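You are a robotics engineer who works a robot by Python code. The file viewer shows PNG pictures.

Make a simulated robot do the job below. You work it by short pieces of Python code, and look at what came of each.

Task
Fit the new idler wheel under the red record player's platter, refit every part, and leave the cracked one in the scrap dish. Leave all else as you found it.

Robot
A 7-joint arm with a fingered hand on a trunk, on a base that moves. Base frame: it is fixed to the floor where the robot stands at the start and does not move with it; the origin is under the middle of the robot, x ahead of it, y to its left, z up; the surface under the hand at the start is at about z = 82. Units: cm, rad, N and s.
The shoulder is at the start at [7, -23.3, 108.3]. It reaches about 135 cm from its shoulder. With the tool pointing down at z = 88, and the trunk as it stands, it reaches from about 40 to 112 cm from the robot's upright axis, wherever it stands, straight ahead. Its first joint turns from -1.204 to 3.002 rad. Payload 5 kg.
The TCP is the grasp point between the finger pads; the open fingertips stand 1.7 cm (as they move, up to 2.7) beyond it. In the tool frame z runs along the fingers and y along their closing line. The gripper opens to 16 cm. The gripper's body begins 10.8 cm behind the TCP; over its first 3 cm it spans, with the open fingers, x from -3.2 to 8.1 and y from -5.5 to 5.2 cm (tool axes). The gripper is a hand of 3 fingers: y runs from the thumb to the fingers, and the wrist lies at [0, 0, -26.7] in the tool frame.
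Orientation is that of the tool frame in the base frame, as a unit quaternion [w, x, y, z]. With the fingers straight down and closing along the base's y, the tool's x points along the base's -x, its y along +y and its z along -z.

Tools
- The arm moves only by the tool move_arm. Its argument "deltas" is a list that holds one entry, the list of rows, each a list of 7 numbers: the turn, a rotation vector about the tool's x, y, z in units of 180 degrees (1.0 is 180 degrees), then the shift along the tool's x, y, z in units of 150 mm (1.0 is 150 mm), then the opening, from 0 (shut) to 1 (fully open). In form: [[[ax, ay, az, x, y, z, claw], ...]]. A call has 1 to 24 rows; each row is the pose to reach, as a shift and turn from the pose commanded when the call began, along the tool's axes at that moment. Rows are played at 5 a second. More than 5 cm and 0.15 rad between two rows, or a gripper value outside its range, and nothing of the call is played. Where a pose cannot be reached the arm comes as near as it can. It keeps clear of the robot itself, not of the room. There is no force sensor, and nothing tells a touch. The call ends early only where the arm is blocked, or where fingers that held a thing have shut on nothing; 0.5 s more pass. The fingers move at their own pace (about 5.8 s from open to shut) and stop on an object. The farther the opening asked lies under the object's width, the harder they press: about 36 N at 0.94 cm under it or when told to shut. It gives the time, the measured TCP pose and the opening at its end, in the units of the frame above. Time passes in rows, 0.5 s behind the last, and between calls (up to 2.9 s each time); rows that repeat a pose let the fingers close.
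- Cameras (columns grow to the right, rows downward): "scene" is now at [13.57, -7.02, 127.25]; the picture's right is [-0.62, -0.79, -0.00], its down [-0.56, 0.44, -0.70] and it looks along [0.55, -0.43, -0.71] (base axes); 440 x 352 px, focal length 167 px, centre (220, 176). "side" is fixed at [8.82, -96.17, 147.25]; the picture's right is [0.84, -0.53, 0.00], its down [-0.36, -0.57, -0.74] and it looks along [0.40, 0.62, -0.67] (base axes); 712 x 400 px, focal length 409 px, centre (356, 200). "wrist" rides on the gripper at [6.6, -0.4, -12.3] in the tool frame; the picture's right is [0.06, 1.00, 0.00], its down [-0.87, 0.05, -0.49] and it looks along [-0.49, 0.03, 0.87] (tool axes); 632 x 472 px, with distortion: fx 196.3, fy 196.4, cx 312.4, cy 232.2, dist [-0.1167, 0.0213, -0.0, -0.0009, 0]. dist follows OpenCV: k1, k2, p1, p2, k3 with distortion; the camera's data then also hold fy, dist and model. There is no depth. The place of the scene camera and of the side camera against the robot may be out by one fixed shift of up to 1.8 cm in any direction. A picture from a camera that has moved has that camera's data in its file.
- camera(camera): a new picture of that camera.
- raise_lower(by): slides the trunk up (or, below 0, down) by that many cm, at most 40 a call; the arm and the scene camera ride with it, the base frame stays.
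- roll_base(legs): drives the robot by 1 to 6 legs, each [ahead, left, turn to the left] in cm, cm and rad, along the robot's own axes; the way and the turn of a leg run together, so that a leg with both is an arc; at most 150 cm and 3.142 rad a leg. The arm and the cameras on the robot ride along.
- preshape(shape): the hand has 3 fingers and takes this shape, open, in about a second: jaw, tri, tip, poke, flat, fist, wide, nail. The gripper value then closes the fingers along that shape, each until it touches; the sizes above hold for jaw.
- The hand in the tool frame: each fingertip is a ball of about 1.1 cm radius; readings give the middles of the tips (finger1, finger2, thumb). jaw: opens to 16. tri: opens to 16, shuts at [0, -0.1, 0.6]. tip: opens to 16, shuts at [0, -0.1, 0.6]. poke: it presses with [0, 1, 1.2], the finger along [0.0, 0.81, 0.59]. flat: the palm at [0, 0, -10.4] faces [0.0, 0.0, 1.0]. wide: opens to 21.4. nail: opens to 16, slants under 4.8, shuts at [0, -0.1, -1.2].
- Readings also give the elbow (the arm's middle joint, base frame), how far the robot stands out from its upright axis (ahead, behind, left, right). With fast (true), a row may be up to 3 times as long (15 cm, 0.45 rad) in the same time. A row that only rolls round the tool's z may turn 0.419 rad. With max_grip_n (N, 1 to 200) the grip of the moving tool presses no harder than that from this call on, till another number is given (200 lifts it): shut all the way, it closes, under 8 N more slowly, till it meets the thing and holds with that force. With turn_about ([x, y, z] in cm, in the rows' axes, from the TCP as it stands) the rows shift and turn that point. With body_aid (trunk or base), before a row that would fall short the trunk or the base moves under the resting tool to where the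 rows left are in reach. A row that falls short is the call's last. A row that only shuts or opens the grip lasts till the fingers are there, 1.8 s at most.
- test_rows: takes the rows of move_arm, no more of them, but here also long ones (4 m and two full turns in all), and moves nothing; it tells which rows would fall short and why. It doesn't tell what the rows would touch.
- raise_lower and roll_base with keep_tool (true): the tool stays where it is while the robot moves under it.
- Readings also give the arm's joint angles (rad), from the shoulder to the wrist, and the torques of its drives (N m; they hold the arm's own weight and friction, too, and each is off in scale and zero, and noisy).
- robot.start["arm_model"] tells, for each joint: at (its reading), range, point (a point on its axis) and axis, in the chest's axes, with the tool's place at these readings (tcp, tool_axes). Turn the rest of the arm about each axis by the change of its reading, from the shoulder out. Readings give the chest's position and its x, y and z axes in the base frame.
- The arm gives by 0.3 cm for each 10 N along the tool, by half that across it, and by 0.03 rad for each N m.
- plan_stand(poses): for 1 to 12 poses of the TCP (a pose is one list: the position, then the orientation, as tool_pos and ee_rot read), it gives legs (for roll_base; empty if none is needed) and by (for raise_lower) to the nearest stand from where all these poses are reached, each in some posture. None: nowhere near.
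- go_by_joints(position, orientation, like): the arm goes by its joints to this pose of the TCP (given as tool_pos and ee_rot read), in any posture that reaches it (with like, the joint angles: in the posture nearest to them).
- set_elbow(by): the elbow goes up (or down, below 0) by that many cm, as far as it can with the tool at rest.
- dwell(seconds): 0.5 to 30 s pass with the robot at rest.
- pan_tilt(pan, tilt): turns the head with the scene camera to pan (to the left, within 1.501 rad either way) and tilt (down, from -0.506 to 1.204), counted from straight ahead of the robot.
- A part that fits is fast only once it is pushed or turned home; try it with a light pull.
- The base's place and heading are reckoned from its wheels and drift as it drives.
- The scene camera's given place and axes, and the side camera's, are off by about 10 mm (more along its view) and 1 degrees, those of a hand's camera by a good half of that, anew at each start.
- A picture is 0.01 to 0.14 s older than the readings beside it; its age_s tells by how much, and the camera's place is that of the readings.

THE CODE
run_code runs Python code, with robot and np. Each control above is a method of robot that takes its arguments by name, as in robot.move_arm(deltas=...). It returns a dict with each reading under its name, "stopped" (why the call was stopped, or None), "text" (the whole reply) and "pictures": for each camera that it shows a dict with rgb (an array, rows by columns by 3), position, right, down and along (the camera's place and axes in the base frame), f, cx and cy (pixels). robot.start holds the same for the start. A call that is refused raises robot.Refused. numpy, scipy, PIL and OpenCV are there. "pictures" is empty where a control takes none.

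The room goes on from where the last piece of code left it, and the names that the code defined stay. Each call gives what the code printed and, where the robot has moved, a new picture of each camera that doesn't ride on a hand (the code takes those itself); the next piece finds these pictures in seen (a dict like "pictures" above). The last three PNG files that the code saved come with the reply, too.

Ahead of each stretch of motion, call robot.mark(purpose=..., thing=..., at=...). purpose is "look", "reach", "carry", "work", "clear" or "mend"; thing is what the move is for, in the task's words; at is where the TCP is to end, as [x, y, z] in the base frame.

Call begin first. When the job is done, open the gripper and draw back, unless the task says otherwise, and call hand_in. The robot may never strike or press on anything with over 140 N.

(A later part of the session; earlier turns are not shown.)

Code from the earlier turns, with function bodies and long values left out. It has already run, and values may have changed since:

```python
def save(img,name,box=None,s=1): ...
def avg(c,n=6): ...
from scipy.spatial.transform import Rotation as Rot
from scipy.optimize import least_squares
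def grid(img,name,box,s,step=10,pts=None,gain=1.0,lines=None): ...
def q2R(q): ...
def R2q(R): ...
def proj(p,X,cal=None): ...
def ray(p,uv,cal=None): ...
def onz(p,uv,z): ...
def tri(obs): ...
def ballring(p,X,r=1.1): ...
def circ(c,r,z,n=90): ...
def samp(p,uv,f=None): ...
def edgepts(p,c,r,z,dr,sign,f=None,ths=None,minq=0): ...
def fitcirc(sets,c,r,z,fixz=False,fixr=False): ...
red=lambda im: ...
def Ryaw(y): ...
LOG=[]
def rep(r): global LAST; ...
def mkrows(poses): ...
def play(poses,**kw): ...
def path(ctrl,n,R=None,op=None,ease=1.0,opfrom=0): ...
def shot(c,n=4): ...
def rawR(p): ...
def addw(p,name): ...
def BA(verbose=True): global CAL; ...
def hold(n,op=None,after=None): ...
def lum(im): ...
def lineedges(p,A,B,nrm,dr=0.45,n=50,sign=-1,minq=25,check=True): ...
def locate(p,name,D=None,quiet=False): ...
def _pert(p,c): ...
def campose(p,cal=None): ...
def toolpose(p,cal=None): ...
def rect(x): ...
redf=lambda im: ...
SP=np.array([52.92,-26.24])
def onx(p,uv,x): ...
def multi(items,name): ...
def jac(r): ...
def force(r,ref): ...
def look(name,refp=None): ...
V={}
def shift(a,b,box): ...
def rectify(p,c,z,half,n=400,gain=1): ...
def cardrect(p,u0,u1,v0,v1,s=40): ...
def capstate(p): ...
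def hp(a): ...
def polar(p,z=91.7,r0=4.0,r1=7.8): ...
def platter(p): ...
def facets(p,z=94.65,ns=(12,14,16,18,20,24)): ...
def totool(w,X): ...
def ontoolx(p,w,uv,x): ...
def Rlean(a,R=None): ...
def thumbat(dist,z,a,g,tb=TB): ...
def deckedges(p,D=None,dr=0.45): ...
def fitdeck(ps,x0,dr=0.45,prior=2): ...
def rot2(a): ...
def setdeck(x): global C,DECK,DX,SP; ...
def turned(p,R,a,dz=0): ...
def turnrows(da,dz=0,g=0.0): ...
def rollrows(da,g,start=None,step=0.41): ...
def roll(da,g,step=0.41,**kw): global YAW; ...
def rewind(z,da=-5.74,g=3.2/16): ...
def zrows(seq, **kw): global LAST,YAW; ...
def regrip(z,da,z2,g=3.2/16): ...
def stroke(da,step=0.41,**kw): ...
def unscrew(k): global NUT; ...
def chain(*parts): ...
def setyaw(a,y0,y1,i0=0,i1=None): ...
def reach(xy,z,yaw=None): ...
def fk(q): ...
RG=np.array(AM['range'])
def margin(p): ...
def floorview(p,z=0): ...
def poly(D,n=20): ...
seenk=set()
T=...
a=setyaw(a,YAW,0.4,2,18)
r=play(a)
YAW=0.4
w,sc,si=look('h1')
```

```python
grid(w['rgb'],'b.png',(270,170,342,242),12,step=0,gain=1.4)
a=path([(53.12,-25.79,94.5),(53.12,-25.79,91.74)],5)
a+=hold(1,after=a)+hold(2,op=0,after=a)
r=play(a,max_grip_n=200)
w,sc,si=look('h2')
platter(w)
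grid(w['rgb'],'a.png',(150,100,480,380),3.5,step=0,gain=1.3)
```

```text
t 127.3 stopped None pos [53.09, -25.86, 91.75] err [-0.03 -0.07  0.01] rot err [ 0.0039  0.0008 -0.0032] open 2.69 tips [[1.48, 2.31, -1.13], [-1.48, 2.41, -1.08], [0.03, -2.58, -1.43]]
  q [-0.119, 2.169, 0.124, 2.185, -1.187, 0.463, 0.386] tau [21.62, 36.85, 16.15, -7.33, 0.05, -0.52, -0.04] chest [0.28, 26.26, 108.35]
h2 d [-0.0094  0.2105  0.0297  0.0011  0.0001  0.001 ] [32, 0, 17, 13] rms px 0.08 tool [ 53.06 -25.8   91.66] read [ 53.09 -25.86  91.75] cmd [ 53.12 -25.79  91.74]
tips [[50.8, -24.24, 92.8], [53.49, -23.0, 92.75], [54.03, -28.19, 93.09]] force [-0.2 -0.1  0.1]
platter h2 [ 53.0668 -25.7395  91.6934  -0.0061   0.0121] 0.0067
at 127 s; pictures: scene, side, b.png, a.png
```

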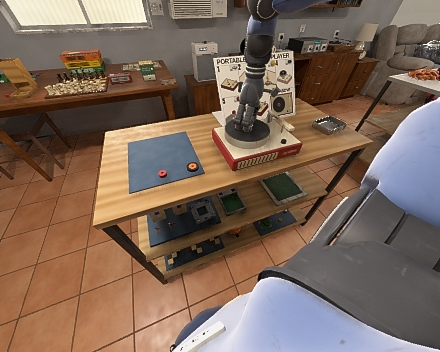

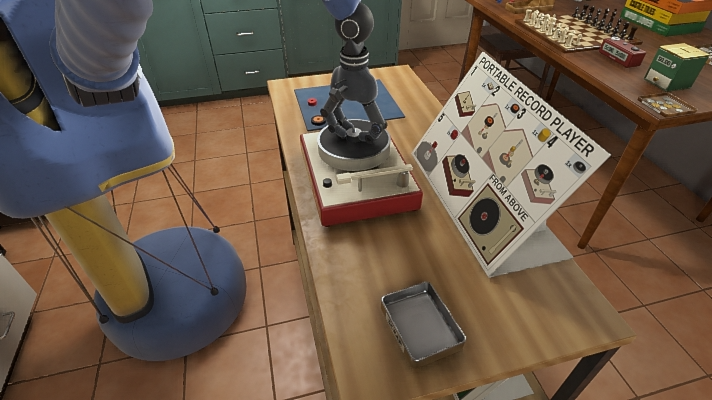

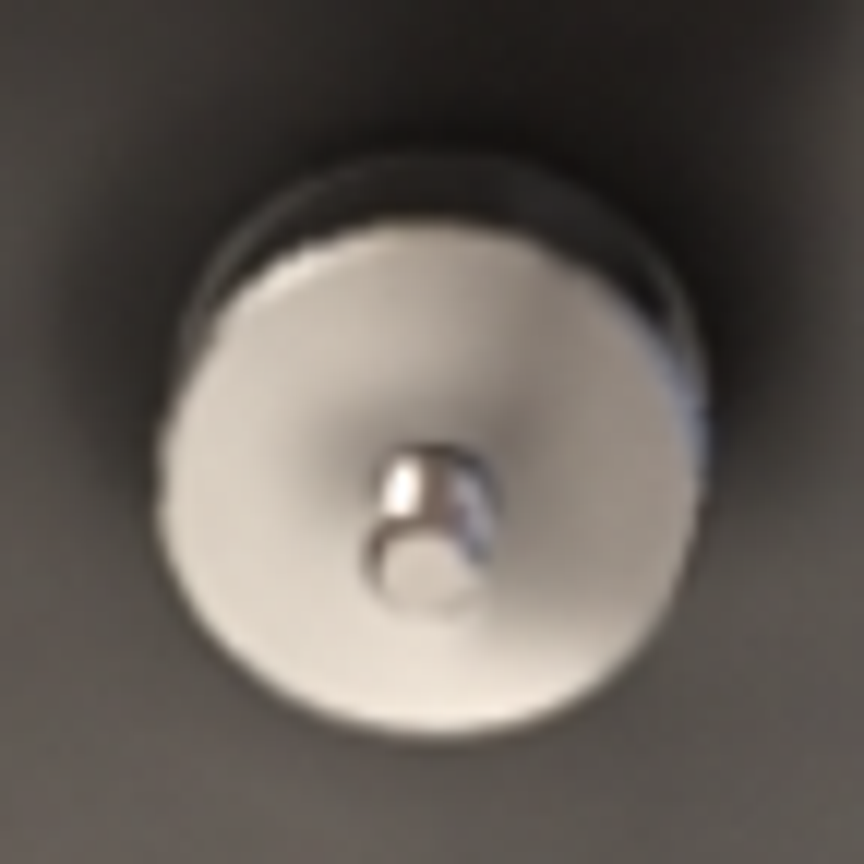

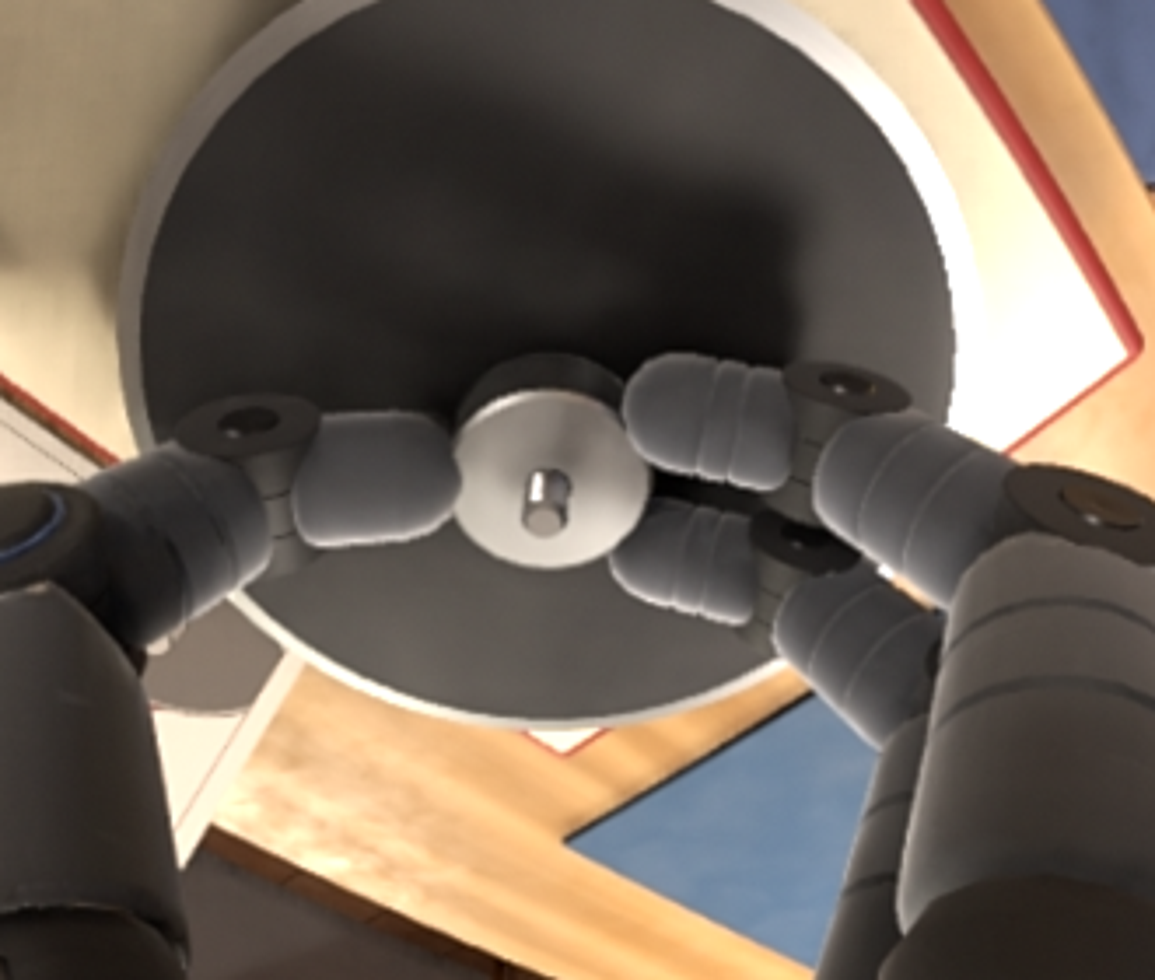

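```python
robot.mark(purpose="carry",thing="platter",at=[75,4,85.8])
a=path([(53.12,-25.77,93.2)],4)
r=play(a)
w,sc,si=look('h3')
def platter2(p,c,z,dr=0.5):
    uv=edgepts(p,c,8.27,z,dr,1,minq=20,ths=np.linspace(0,6.28,240)); t,d=ray(p,uv)
    def res(x):
        n=np.array([x[3],x[4],1.]);c=x[:3];X=t+d*(((c-t)@n)/(d@n))[:,None];return np.linalg.norm(X-c,axis=1)-8.27
    s=least_squares(res,[c[0],c[1],z,0,0],loss='cauchy',f_scale=0.02);print('platter',p.get('id'),s.x.round(4),np.median(abs(s.fun)).round(4),len(uv),'tool',totool(p,s.x[:3]).round(2));return s.x
platter2(w,SP,93.1)
multi([(w['rgb'],(150,100,480,380),2.5,dict(step=0,gain=1.3)),(si['rgb'],(295,100,430,235),5,dict(step=0))],'a.png')
```

```text
t 128.5 stopped None pos [53.08, -25.75, 93.0] err [-0.04  0.02 -0.2 ] rot err [ 0.0059  0.0012 -0.0013] open 2.57 tips [[1.53, 2.24, -1.17], [-1.48, 2.41, -1.08], [0.03, -2.58, -1.43]]
  q [-0.101, 2.18, 0.129, 2.178, -1.197, 0.487, 0.379] tau [25.13, 39.2, 19.14, -9.87, 0.17, -0.61, -0.08] chest [0.3, 26.23, 108.34]
h3 d [-0.0614  0.1393 -0.1939  0.0012  0.0003  0.0003] [34, 0, 16, 9] rms px 0.06 tool [ 53.07 -25.8   92.98] read [ 53.08 -25.75  93.  ] cmd [ 53.12 -25.77  93.2 ]
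tips [[50.79, -24.34, 94.15], [53.5, -23.01, 94.07], [54.04, -28.2, 94.4]] force [ 0.3 -0.1  8.5]
platter h3 [ 53.0641 -25.7377  92.945   -0.0053   0.0178] 0.0062 194 tool [-0.02  0.06  0.03]
at 128 s; pictures: scene, side, a.png
```

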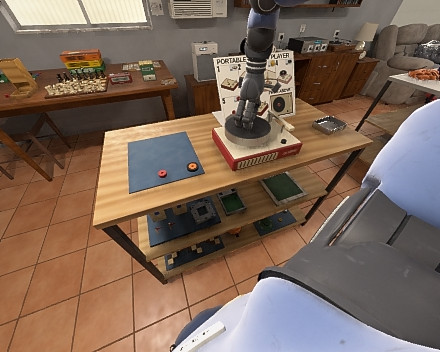

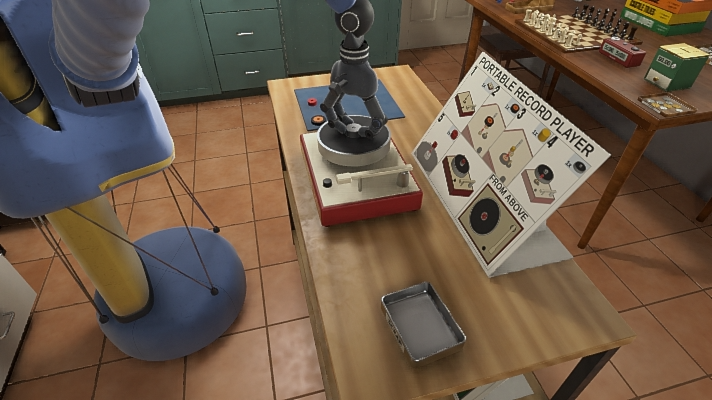

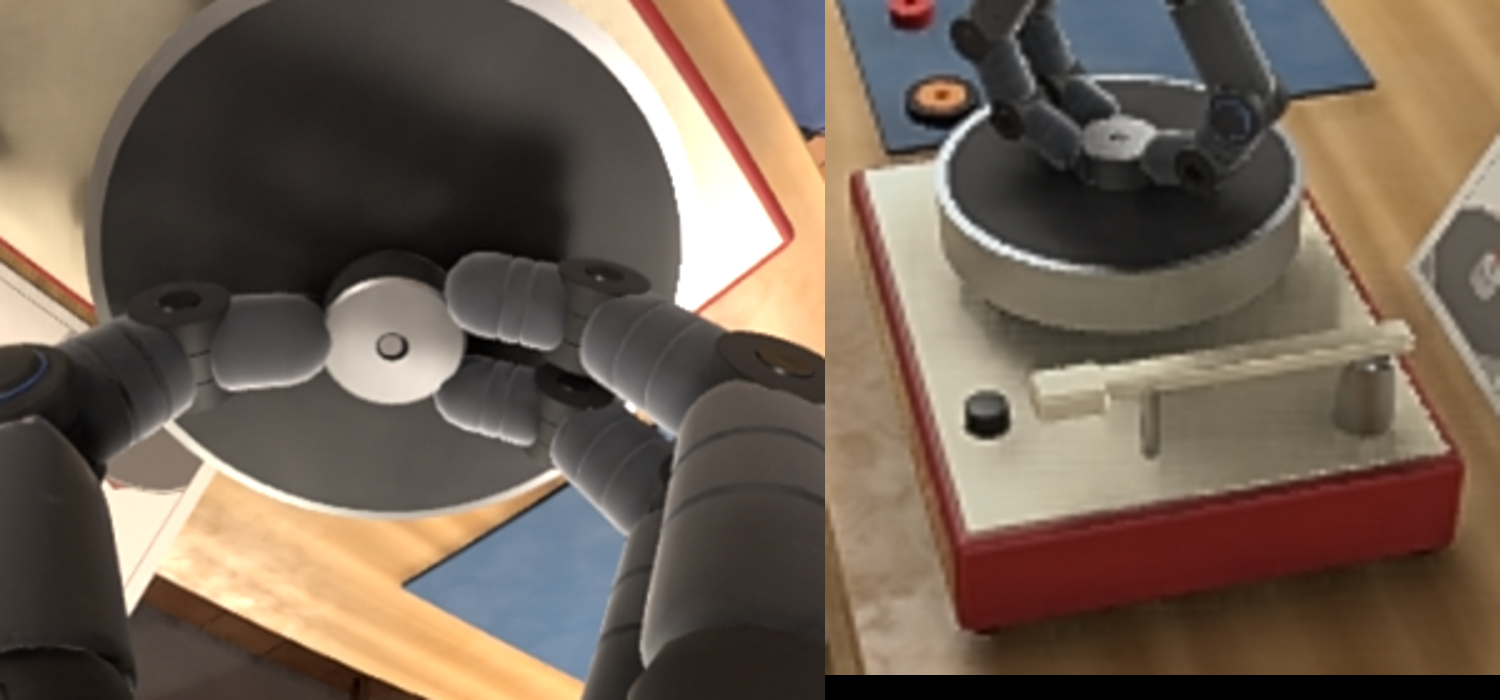

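```python
def Rtilt(yaw,a): return Rot.from_rotvec(np.array([np.cos(yaw),np.sin(yaw),0])*a).as_matrix()@Ryaw(yaw)
a=path([(53.13,-25.79,99.0)],7,ease=0.6)
a=[(p,Rtilt(0.4,0.022*min(1,(i+1)/2)),g) for i,(p,R,g) in enumerate(a)]
r=play(a)
w,sc,si=look('h4')
x=platter2(w,SP,98.7,dr=0.6)
multi([(w['rgb'],(150,100,480,380),2.5,dict(step=0,gain=1.3)),(si['rgb'],(295,90,430,235),5,dict(step=0))],'a.png')
grid(sc['rgb'],'b.png',(205,90,305,175),10,step=0)
```

```text
t 130.2 stopped None pos [53.2, -25.72, 98.94] err [ 0.07  0.07 -0.06] rot err [-0.0073 -0.0018 -0.0032] open 2.58 tips [[1.53, 2.24, -1.17], [-1.48, 2.41, -1.08], [0.03, -2.58, -1.43]]
  q [-0.044, 2.255, 0.127, 2.133, -1.211, 0.609, 0.337] tau [22.71, 35.8, 17.93, -10.72, 0.2, -0.27, -0.14] chest [0.29, 26.28, 108.3]
h4 d [ 0.0285 -0.0088 -0.0535 -0.0001 -0.     -0.0009] [24, 0, 8, 0] rms px 0.6 tool [ 53.16 -25.73  98.91] read [ 53.2  -25.72  98.94] cmd [ 53.13 -25.79  99.  ]
tips [[50.89, -24.27, 100.12], [53.59, -22.94, 100.02], [54.14, -28.13, 100.31]] force [0.1 0.6 5.7]
platter h4 [ 53.1547 -25.6722  98.8917  -0.0007   0.0193] 0.0059 197 tool [-0.02  0.05  0.02]
at 130 s; pictures: scene, side, a.png, b.png
```

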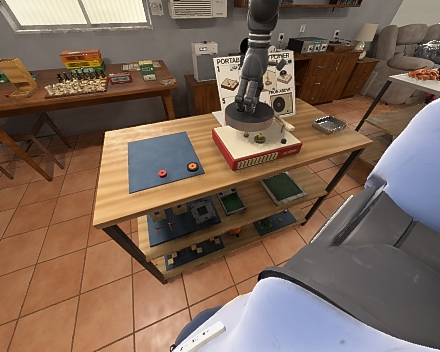

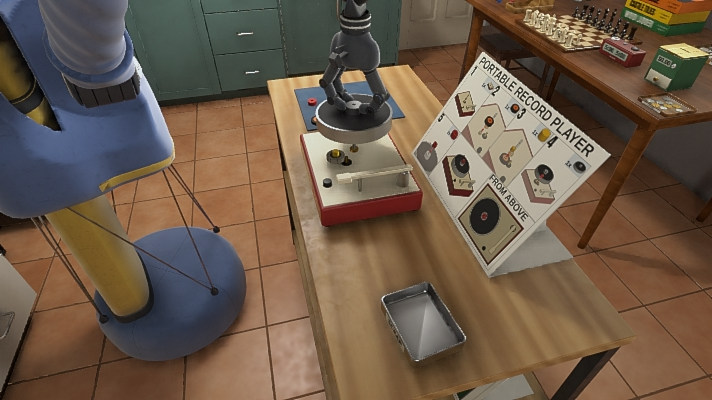

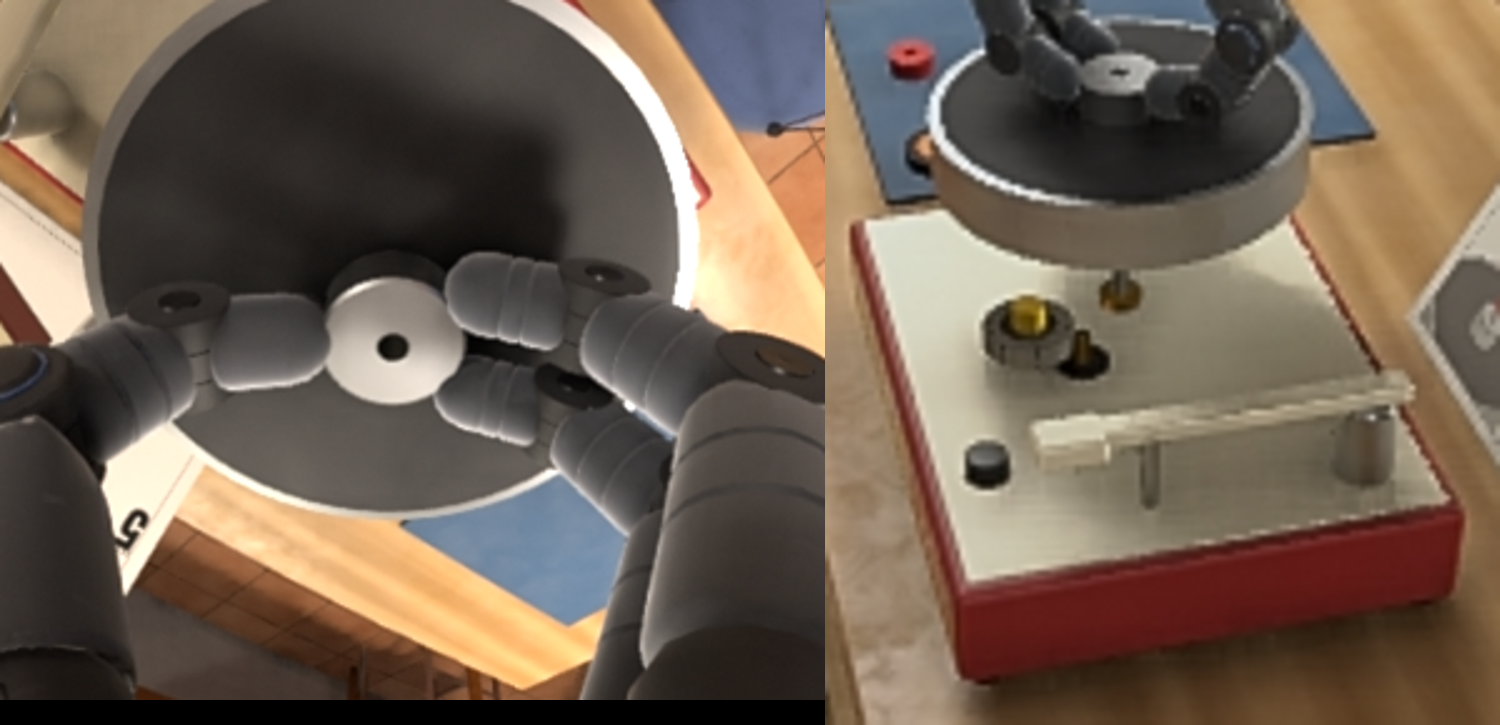

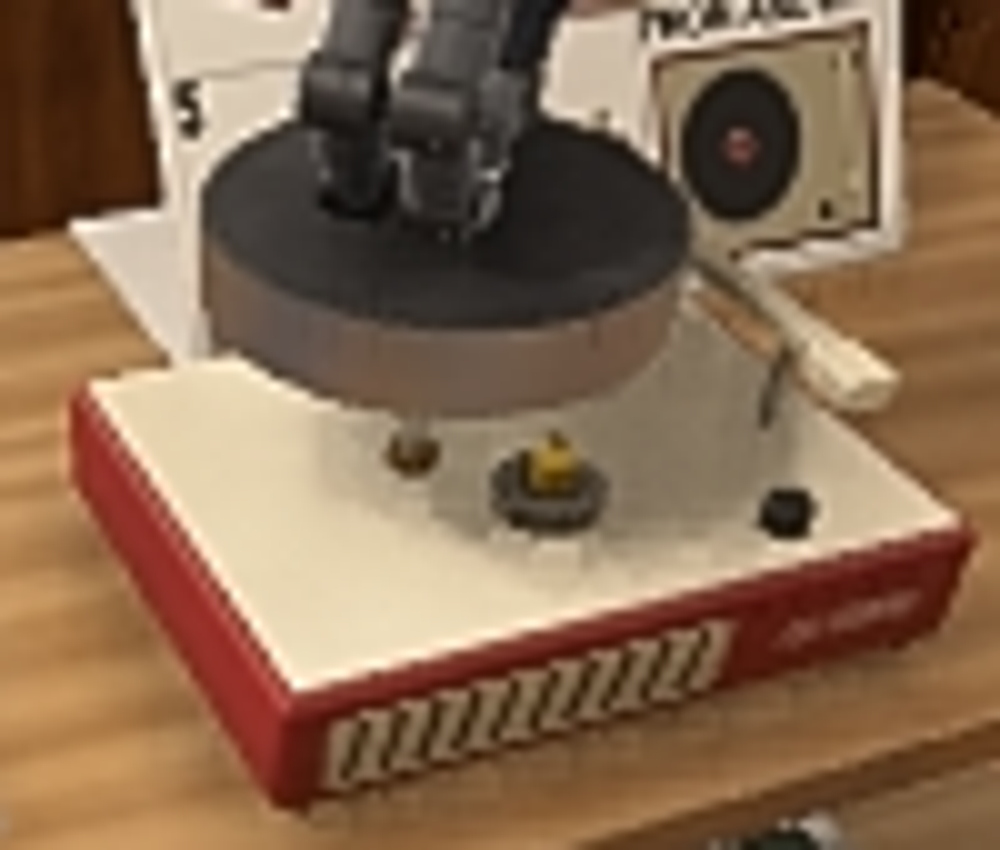

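```python
refP=[r]
a=chain(([(56,-22,100.5),(75,4,102),(75,4,87.2)],17,dict(R=Rtilt(0.4,0.038),ease=0.85)),([(75,4,85.9)],3,dict(ease=0.3)))
print(np.array([x[0] for x in a]).round(1).tolist())
r=play(a)
w=shot('wrist');si=shot('side');sc=shot('scene');V['p1']=(w,sc,si)
x=platter2(w,(75,4),85.8,dr=0.6)
multi([(sc['rgb'],(120,115,215,200),7,dict(step=0)),(si['rgb'],(295,50,430,150),6,dict(step=0))],'a.png')
```

```text
[[53.6, -25.2, 99.2], [54.4, -24.1, 99.4], [55.6, -22.5, 99.6], [57.0, -20.5, 99.8], [58.7, -18.2, 99.9], [60.6, -15.6, 99.9], [62.6, -12.9, 99.7], [64.7, -10.1, 99.3], [66.8, -7.2, 98.7], [68.8, -4.4, 97.8], [70.7, -1.9, 96.6], [72.3, 0.4, 95.1], [73.6, 2.1, 93.2], [74.5, 3.3, 91.2], [74.9, 3.8, 89.3], [75.0, 4.0, 87.9], [75.0, 4.0, 87.2], [75.0, 4.0, 86.8], [75.0, 4.0, 86.3], [75.0, 4.0, 85.9]]
t 134.5 stopped None pos [74.91, 4.01, 86.05] err [-0.09  0.01  0.15] rot err [-0.0048 -0.0025 -0.0013] open 2.56 tips [[1.53, 2.24, -1.17], [-1.48, 2.41, -1.08], [0.07, -2.66, -1.28]]
  q [-0.887, 2.543, 0.843, 1.871, -1.1, 0.456, 0.778] tau [47.82, 9.66, 17.53, -8.24, 0.58, -0.67, -0.17] chest [0.45, 26.43, 108.25]
platter None [74.9454  3.9712 85.999  -0.0005 -0.0016] 0.0048 197 tool [-0.02  0.05  0.02]
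at 135 s; pictures: scene, side, a.png
```

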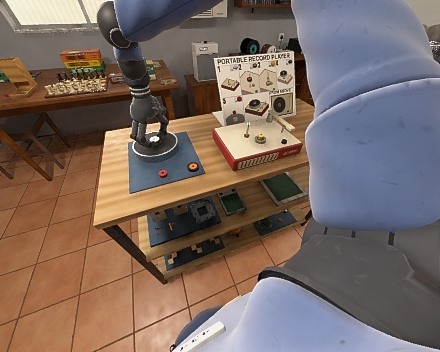

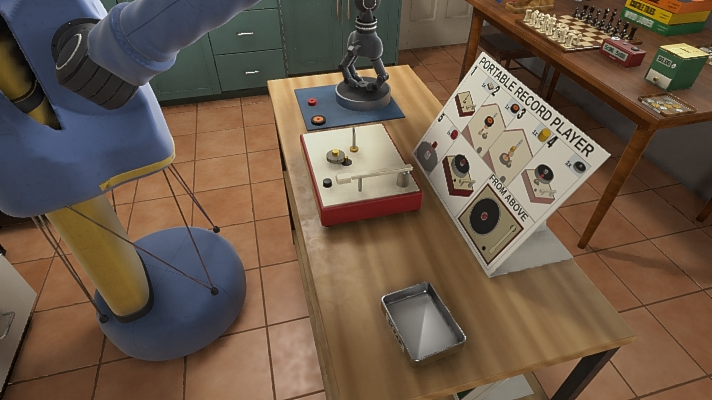

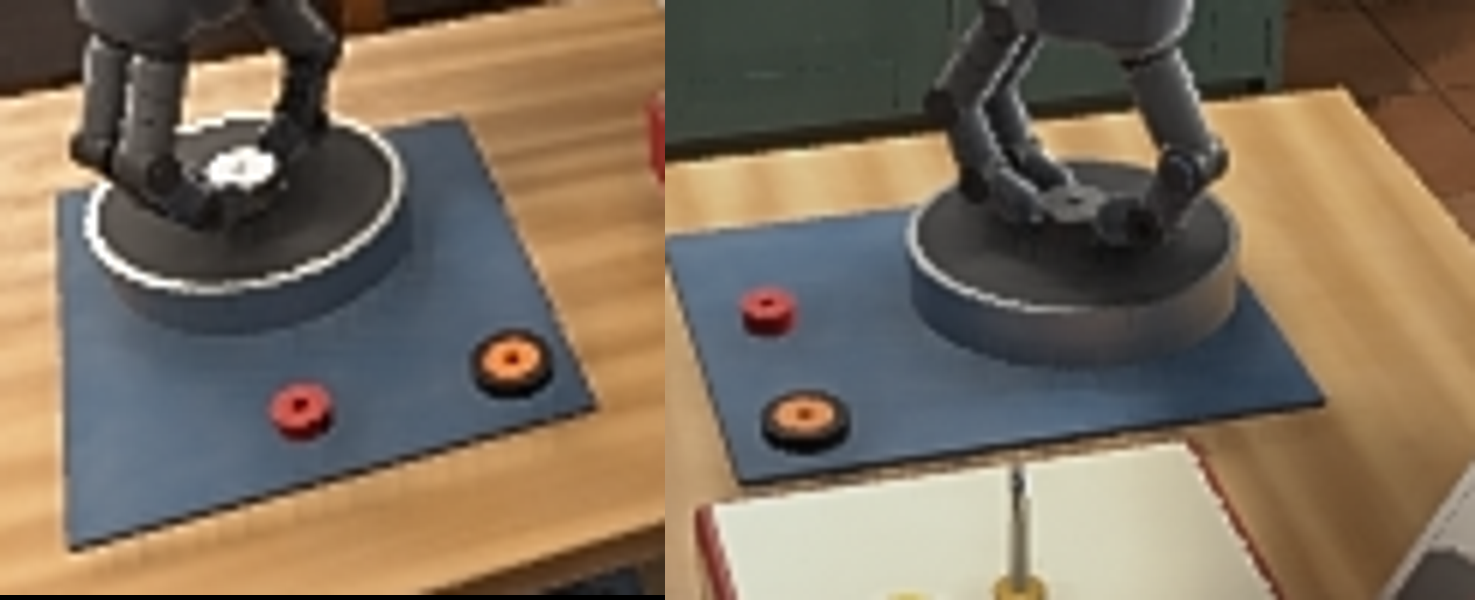

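```python
si=shot('side',8);sc=shot('scene',8);V['p1']=(w,sc,si)
grid(si['rgb'],'a.png',(320,120,370,172),20,step=5,gain=1.1)
grid(sc['rgb'],'b.png',(236,118,276,150),24,step=5)
```

```text
at 135 s; pictures: a.png, b.png
```

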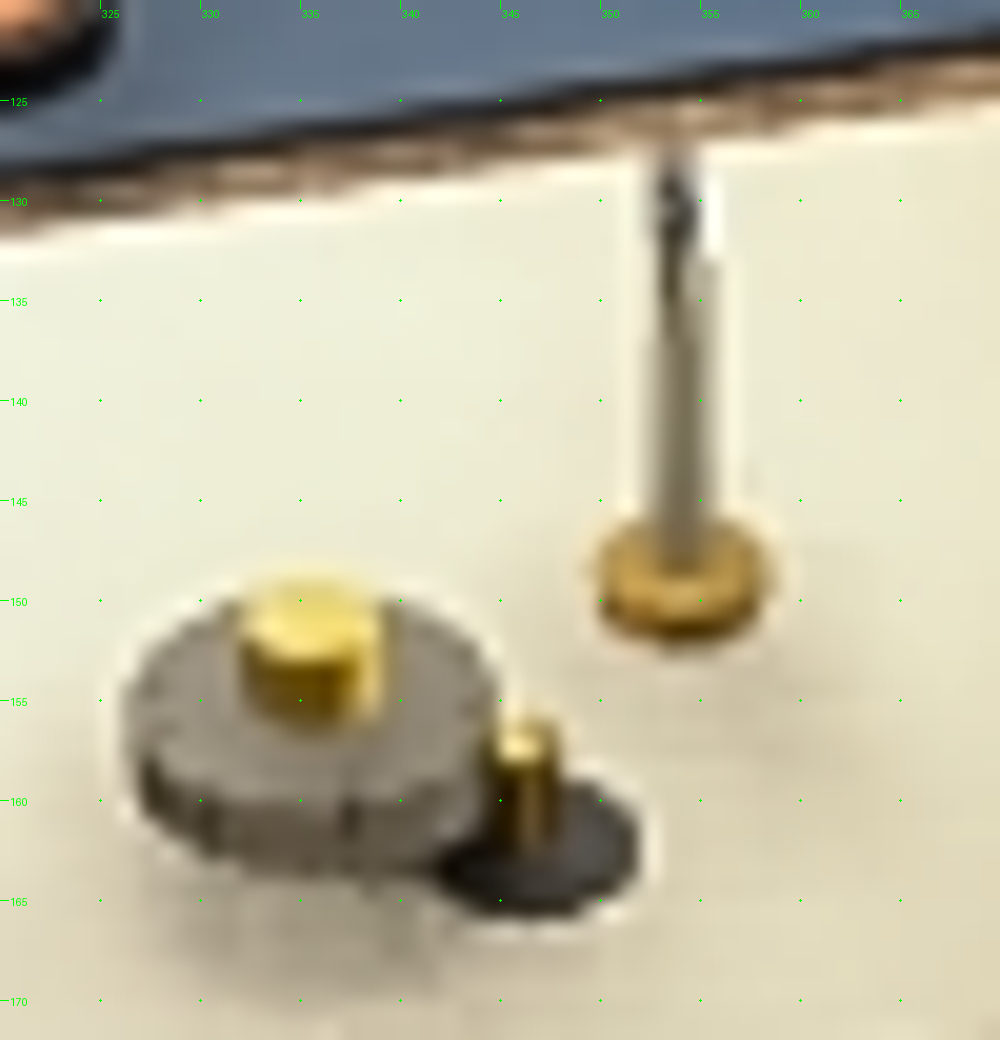

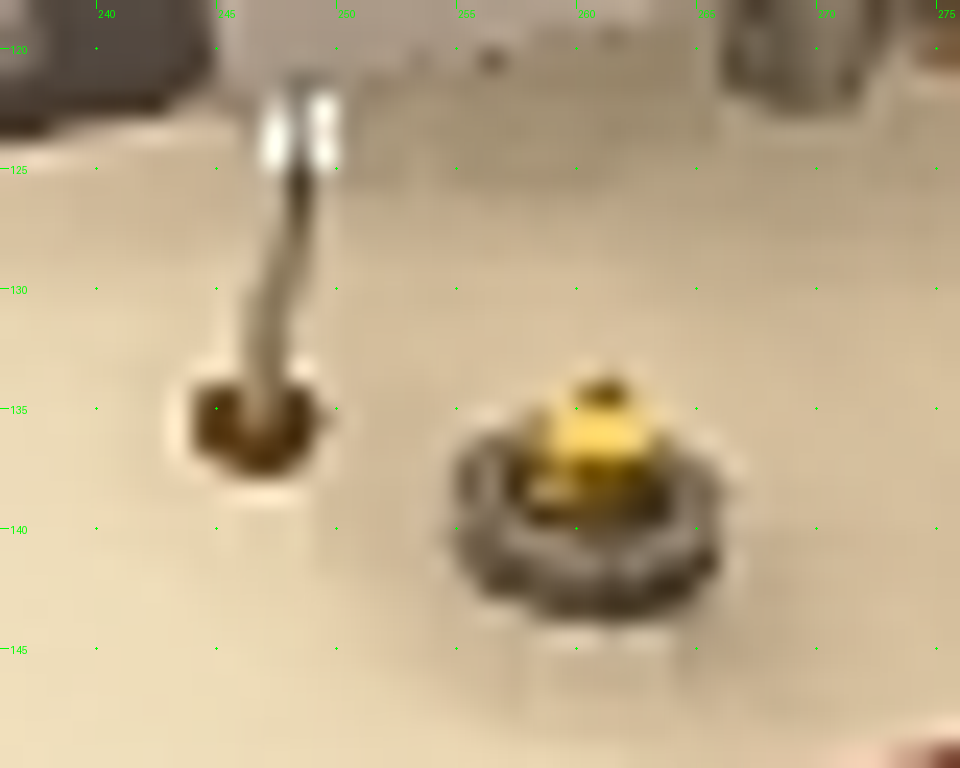

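```python
print('bearing',tri([(si,(354,148.3)),(sc,(246.7,135.3))]).round(2), 'SP proj',proj(si,np.r_[SP,88.55]),proj(sc,np.r_[SP,88.55]))
print('cap top',tri([(si,(335.4,151.0)),(sc,(260.9,136.0))]).round(2))
print('wheel top',tri([(si,(335.5,154.7)),(sc,(260.5,138.6))]).round(2))
print('motor base',onz(si,(346.5,162.3),88.1).round(2))
m=onz(si,(346.5,162.3),88.1)
for z in (89.5,89.8,90.1): print(z,proj(si,np.r_[m[:2],z]))
print('wheel edges',onz(si,np.array([(326,155.5),(345,154.5)]),89.8).round(2))
```

```text
bearing [ 53.02 -25.87  88.66] SP proj [353.89039012 148.38639291] [246.27522012 135.54797398]
cap top [ 47.12 -27.14  90.84]
wheel top [ 47.08 -27.14  89.75]
motor base [ 48.91 -29.12  88.1 ]
89.5 [346.42284171 157.50084256]
89.8 [346.40611186 156.46026495]
90.1 [346.38931189 155.41532605]
wheel edges [[ 45.04 -26.26  89.8 ]
 [ 49.04 -28.28  89.8 ]]
at 135 s; pictures: none, as the robot has not moved
```

```python
robot.mark(purpose="clear",thing="platter",at=[75,4,89])
a=hold(2,op=4.8)
r=play(a)
w=shot('wrist');PL0=platter2(w,(75,4),85.9,dr=0.6);V['p2']=(w,)
robot.mark(purpose="reach",thing="yellow cap",at=[47.12,-27.12,89.8])
a=path([(75,4,101),(47.12,-24,106),(47.12,-27.12,100),(47.12,-27.12,93.5)],19,R=Ryaw(-0.2),ease=0.8)
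a=[(p,R,(4.8 if i<4 else 3.2)/16) for i,(p,R,g) in enumerate(a)]
print(np.array([x[0] for x in a]).round(1).tolist())
r=play(a);YAW=-0.2
ref=[r]
w,sc,si=look('c1')
grid(w['rgb'],'a.png',(0,0,632,472),2,step=0)
grid(w['rgb'],'b.png',(260,160,360,270),10,step=10)
```

```text
t 135.9 stopped None pos [75.09, 3.92, 85.76] err [ 0.09 -0.08 -0.14] rot err [-0.0088 -0.0033 -0.0032] open 4.88 tips [[1.57, 3.51, -1.16], [-1.43, 3.47, -1.17], [-0.02, -3.68, -1.3]]
  q [-0.888, 2.543, 0.841, 1.871, -1.098, 0.452, 0.778] tau [48.58, 9.73, 16.17, -7.76, 0.21, -0.21, 0.04] chest [0.45, 26.43, 108.23]
platter None [75.0655  3.9074 86.0823 -0.0013 -0.0016] 0.0077 203 tool [-0.02  0.08 -0.19]
[[75.0, 4.0, 86.8], [74.7, 3.7, 88.3], [74.1, 3.1, 90.1], [73.0, 2.0, 92.1], [71.5, 0.4, 94.1], [69.6, -1.5, 95.9], [67.4, -3.8, 97.4], [65.0, -6.3, 98.7], [62.5, -9.0, 99.8], [59.9, -11.8, 100.6], [57.3, -14.6, 101.1], [54.8, -17.3, 101.3], [52.5, -20.0, 101.1], [50.4, -22.5, 100.5], [48.7, -24.6, 99.4], [47.6, -26.1, 97.7], [47.2, -26.9, 95.9], [47.1, -27.1, 94.4], [47.1, -27.1, 93.5]]
t 140.3 stopped None pos [47.16, -27.2, 93.49] err [ 0.04 -0.08 -0.01] rot err [-0.0042 -0.0016 -0.0003] open 3.14 tips [[1.46, 2.69, -1.21], [-1.45, 2.7, -1.18], [-0.03, -2.84, -1.2]]
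  q [0.091, 2.185, -0.038, 2.274, -1.199, 0.487, 0.956] tau [15.33, 37.19, 15.87, -7.87, 0.26, -0.28, -0.06] chest [0.19, 26.24, 108.42]
c1 d [ 0.0822  0.1146  0.0038  0.0005  0.0002 -0.0001] [50, 10, 0, 20] rms px 0.08 tool [ 47.05 -27.1   93.45] read [ 47.16 -27.2   93.49] cmd [ 47.12 -27.12  93.5 ]
tips [[46.15, -24.17, 94.64], [49.0, -24.74, 94.62], [46.52, -29.89, 94.66]] force [0. 0. 0.]
at 140 s; pictures: scene, side, a.png, b.png
```

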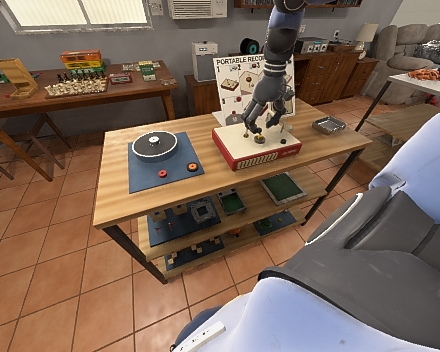

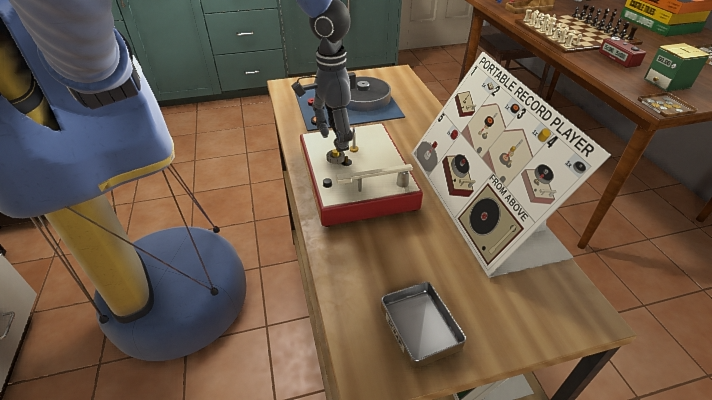

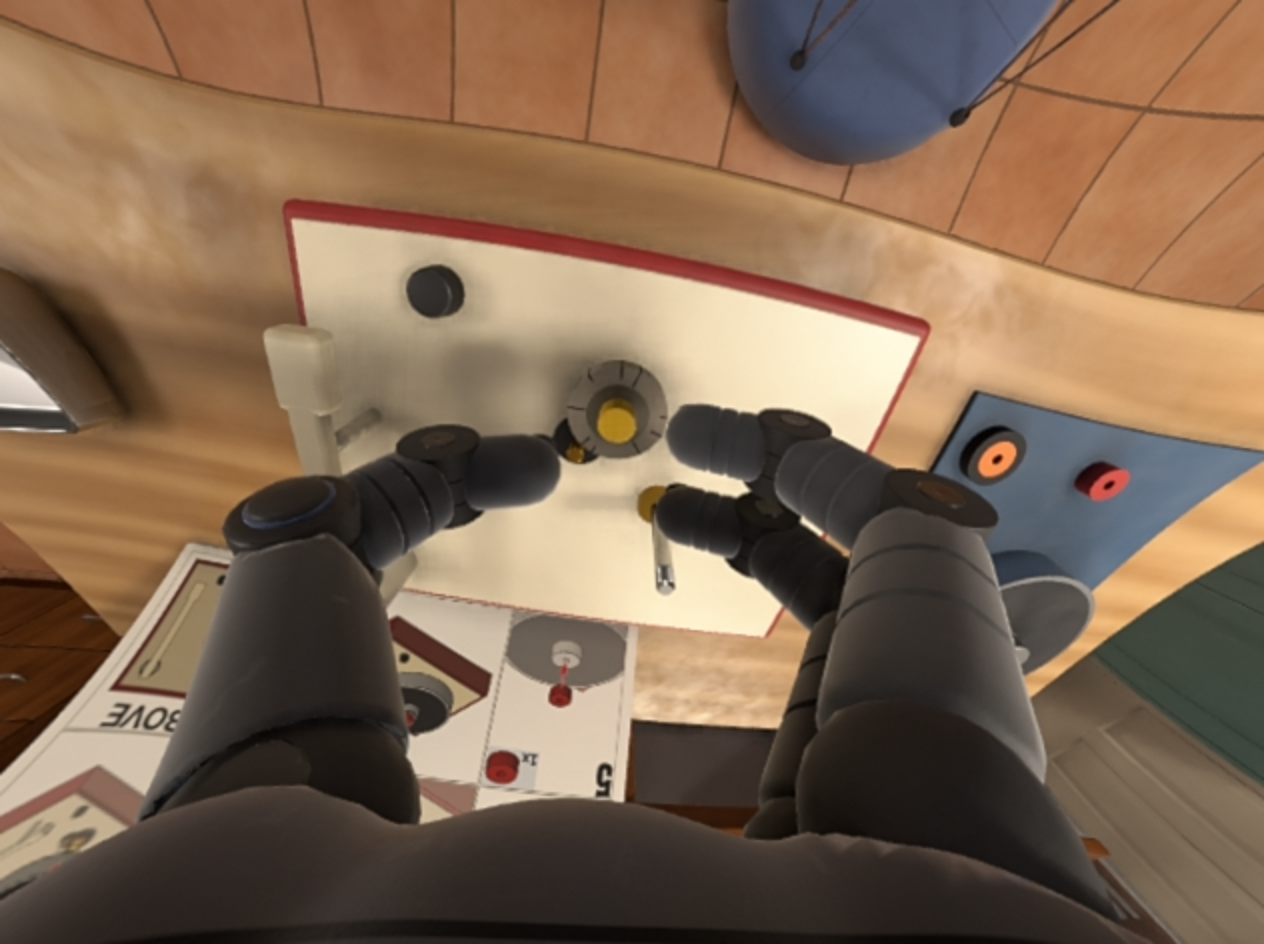

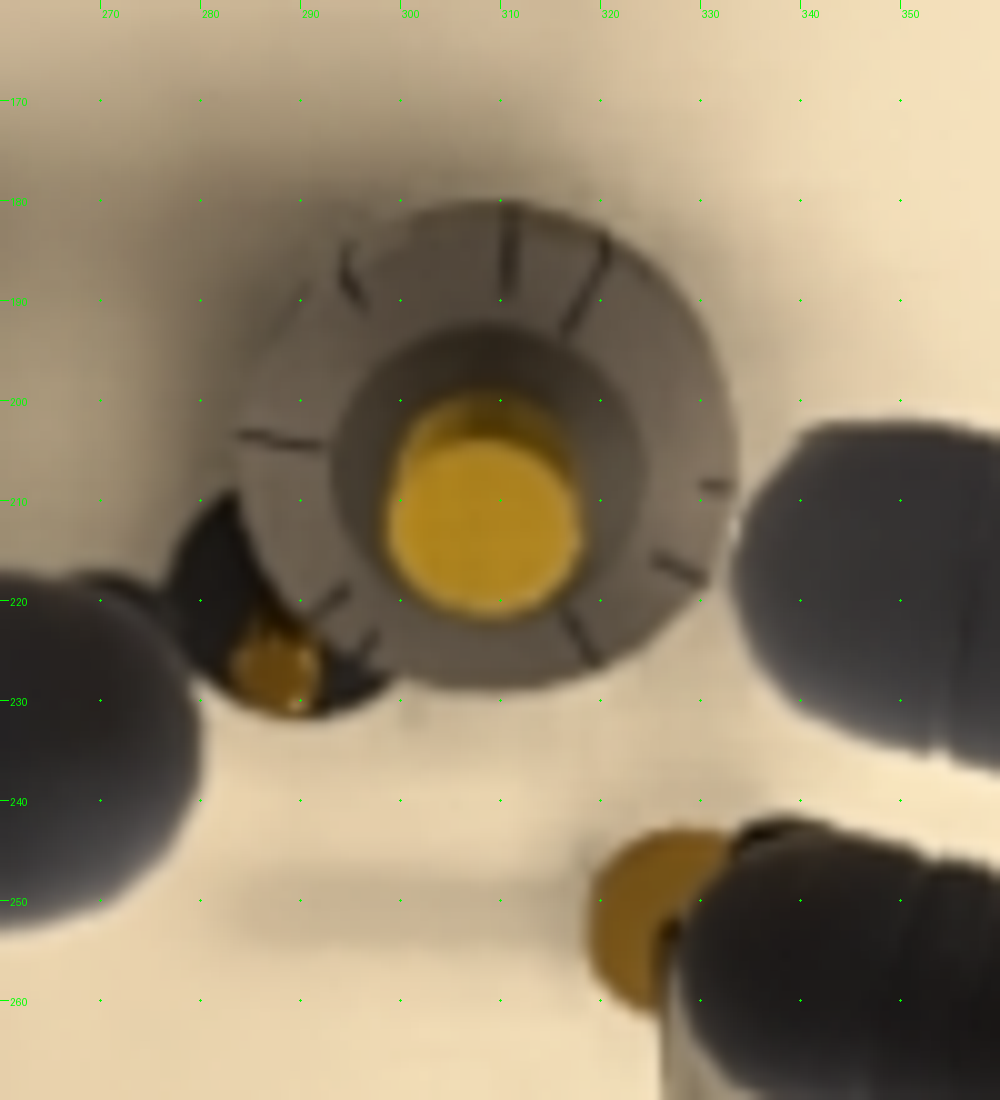

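```python
IP=np.array([47.12,-27.12])
yel=lambda im: im[...,0]-im[...,2]
print(onz(w,(308.8,206.5),89.75),onz(w,(308.4,212.7),90.85))
c=onz(w,(308.8,206.5),89.75)
ths=np.linspace(np.pi/2-0.5,3*np.pi/2+0.1,40)
e1=edgepts(w,c,1.4,89.75,0.25,1,ths=ths,minq=5)
print('disc',fitcirc([(w,e1)],c,1.4,89.75,fixz=True),len(e1))
ths=np.r_[np.linspace(-0.5,1.0,25),np.linspace(-1.5,-1.05,8)]
e2=edgepts(w,c,2.2,89.75,0.25,1,ths=np.linspace(-0.5,1.3,30),minq=10); e2b=edgepts(w,c,2.2,89.75,0.25,-1,ths=np.linspace(-1.5,-1.05,8),minq=10)
print('wheel',fitcirc([(w,np.r_[e2,e2b])],c,2.2,89.75,fixz=True),len(e2),len(e2b))
c2=onz(w,(308.4,212.7),90.85)
e3=edgepts(w,c2,0.82,90.85,0.2,-1,yel,minq=15)
print('cap top',fitcirc([(w,e3)],c2,.82,90.85,fixz=True),len(e3))
e4=edgepts(w,c,0.82,89.75,0.2,-1,yel,ths=np.linspace(np.pi/2,3*np.pi/2-.4,30),minq=10)
print('cap bottom',fitcirc([(w,e4)],c,.82,89.75,fixz=True,fixr=True),len(e4))
print('tri cap',tri([(si,(335.4,151.0)),(w,(308.4,212.7))]).round(2),tri([(si,(335.4,151.0)),(sc,(260.9,136.0)),(w,(308.4,212.7))]).round(2))
print('tri wheel',tri([(si,(335.5,154.7)),(w,(308.8,206.7))]).round(2))
print('tri motor',tri([(si,(346.2,157.2)),(w,(287.6,227.3))]).round(2))
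print('tri bearing',tri([(si,(354,148.3)),(w,(328.5,252.5))]).round(2))
s1=V['p1'][2]
multi([(w['rgb'],(270,170,350,250),9,dict(step=0,pts=np.r_[e1,e2,e2b,e3,e4])),(s1['rgb'],(320,140,360,172),22,dict(step=0,lines=[proj(s1,circ(IP,2.2,89.75)),proj(s1,circ(IP,2.2,88.55)),proj(s1,circ(IP,.82,90.85))]))],'a.png')
```

```text
[ 47.02250065 -27.02590174  89.75      ] [ 47.12541101 -27.04194527  90.85      ]
disc (array([ 47.138, -27.039,   1.384,  89.75 ]), 0.09) 40
wheel (array([ 47.125, -27.067,   2.191,  89.75 ]), 0.119) 30 8
cap top (array([ 47.123, -27.042,   0.799,  90.85 ]), 0.114) 60
cap bottom (array([ 47.142, -27.054,   0.82 ,  89.75 ]), 0.132) 30
tri cap [ 47.16 -27.05  90.76] [ 47.02 -27.17  90.92]
tri wheel [ 47.11 -27.04  89.69]
tri motor [ 48.8  -29.26  89.73]
tri bearing [ 53.05 -25.76  88.56]
at 140 s; pictures: a.png
```

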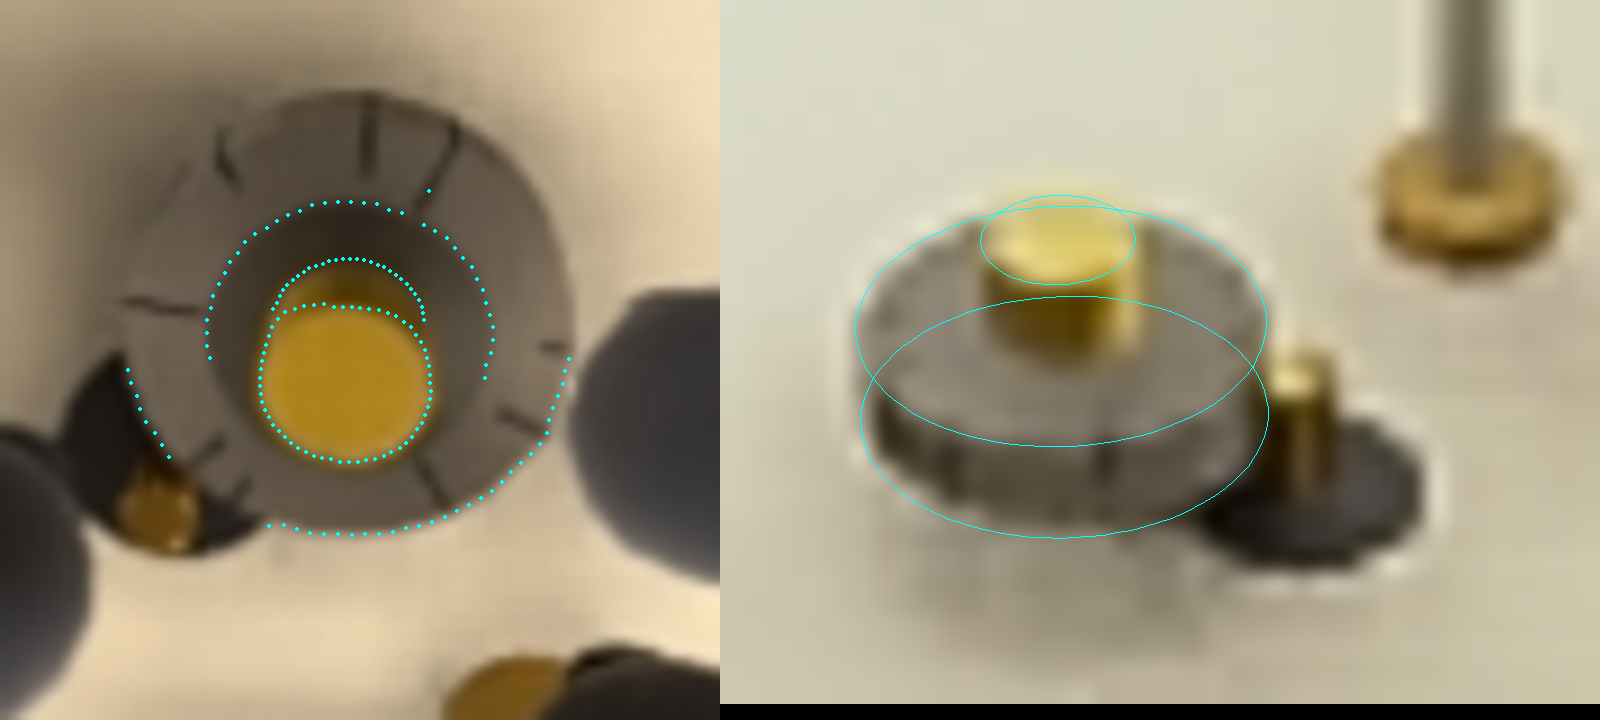

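```python
IP=np.array([47.13,-27.05])
t,R=toolpose(w)
grid(w['rgb'],'a.png',(240,190,380,275),10,step=10,gain=1.8)
for uv in [(266,217.3),(271,217),(277,220.5),(333,244),(337,241.8),(343,242.8)]:
    for zt in (-0.4,-0.15):
        print(uv,zt,totool(w,onz(w,uv,t[2]-zt)).round(2))
print(w['tips'])
```

```text
(266, 217.3) -0.4 [ 0.73 -2.75 -0.39]
(266, 217.3) -0.15 [ 0.6  -2.81 -0.14]
(271, 217) -0.4 [ 0.77 -2.41 -0.39]
(271, 217) -0.15 [ 0.65 -2.46 -0.14]
(277, 220.5) -0.4 [ 0.54 -2.   -0.39]
(277, 220.5) -0.15 [ 0.41 -2.05 -0.14]
(333, 244) -0.4 [-1.05  2.   -0.41]
(333, 244) -0.15 [-1.21  2.04 -0.16]
(337, 241.8) -0.4 [-0.85  2.26 -0.41]
(337, 241.8) -0.15 [-1.    2.31 -0.16]
(343, 242.8) -0.4 [-0.9   2.71 -0.41]
(343, 242.8) -0.15 [-1.05  2.76 -0.16]
[[ 1.46  2.69 -1.21]
 [-1.45  2.7  -1.18]
 [-0.03 -2.84 -1.2 ]]
at 140 s; pictures: a.png
```

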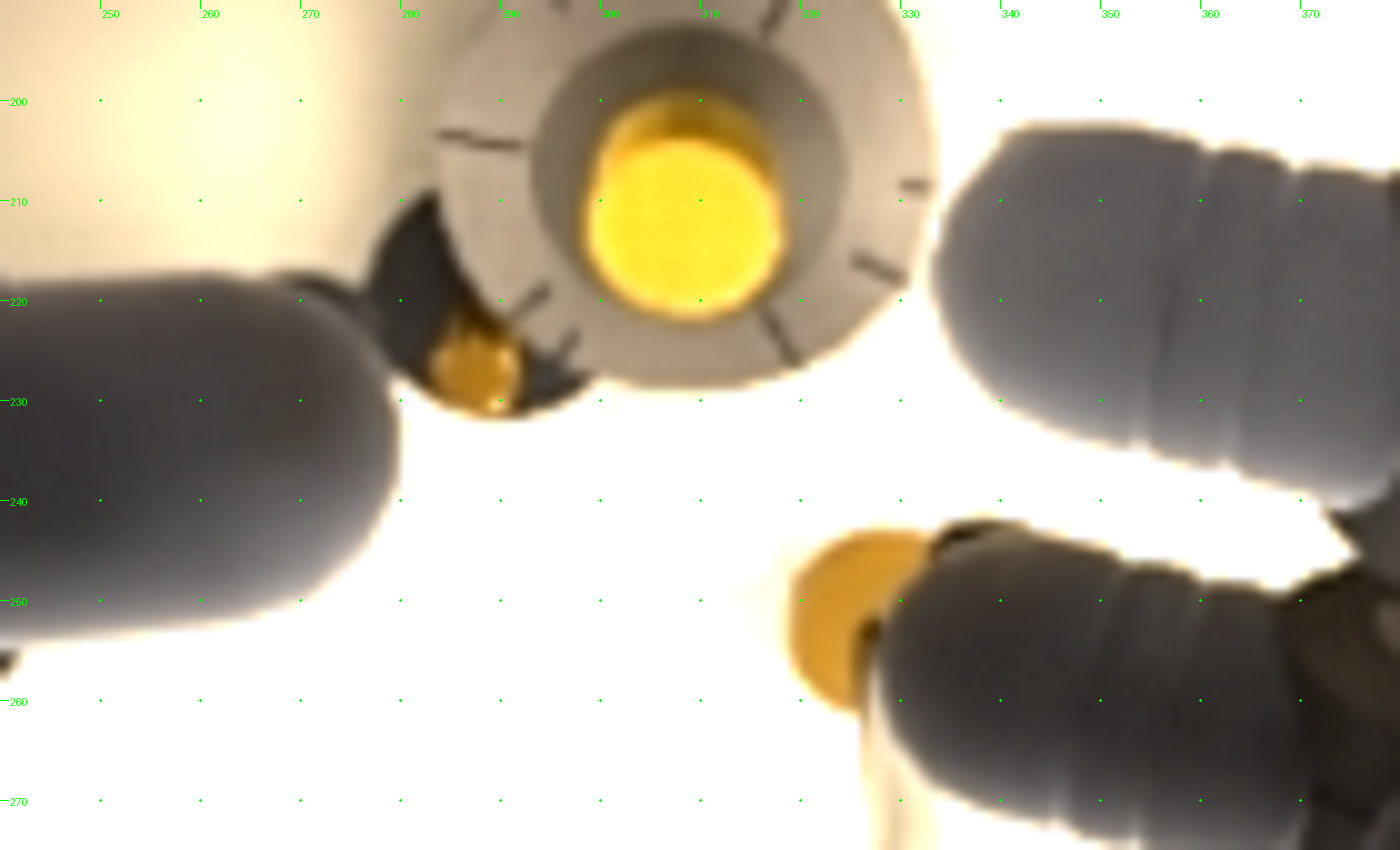

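```python
ty=np.array([-np.sin(-0.2),np.cos(-0.2)])
OFF=np.array([0.07,-0.02,0.05]) # cmd - true here
tgt=np.r_[IP-0.22*ty,89.52]+OFF;print(tgt)
a=path([np.r_[tgt[:2],91.5],tgt],5,R=Rtilt(-0.2,0.025),op=2.2)
r=play(a,max_grip_n=15)
w,sc,si=look('c2')
print('cap in tool',totool(w,np.r_[IP,90.82]).round(2))
multi([(w['rgb'],(230,180,390,300),6,dict(step=0,gain=1.4)),(sc['rgb'],(236,118,286,155),14,dict(step=0))],'a.png')
```

```text
[ 47.15629275 -27.28561465  89.57      ]
t 141.7 stopped None pos [47.06, -27.28, 89.6] err [-0.1   0.01  0.03] rot err [-0.0072 -0.0028 -0.0004] open 2.3 tips [[1.42, 2.16, -1.23], [-1.5, 2.1, -1.22], [-0.01, -2.32, -1.33]]
  q [0.075, 2.129, -0.079, 2.285, -1.175, 0.419, 0.958] tau [15.95, 38.04, 16.12, -6.91, 0.18, -0.19, -0.07] chest [0.21, 26.21, 108.42]
c2 d [0.0853 0.0791 0.0263 0.0005 0.0001 0.0025] [50, 14, 0, 11] rms px 0.11 tool [ 47.1  -27.27  89.46] read [ 47.06 -27.28  89.6 ] cmd [ 47.16 -27.29  89.57]
tips [[46.12, -24.89, 90.73], [48.97, -25.52, 90.72], [46.64, -29.57, 90.75]] force [-0.6  0.2  0.5]
cap in tool [ 0.01  0.24 -1.35]
at 142 s; pictures: scene, side, a.png
```

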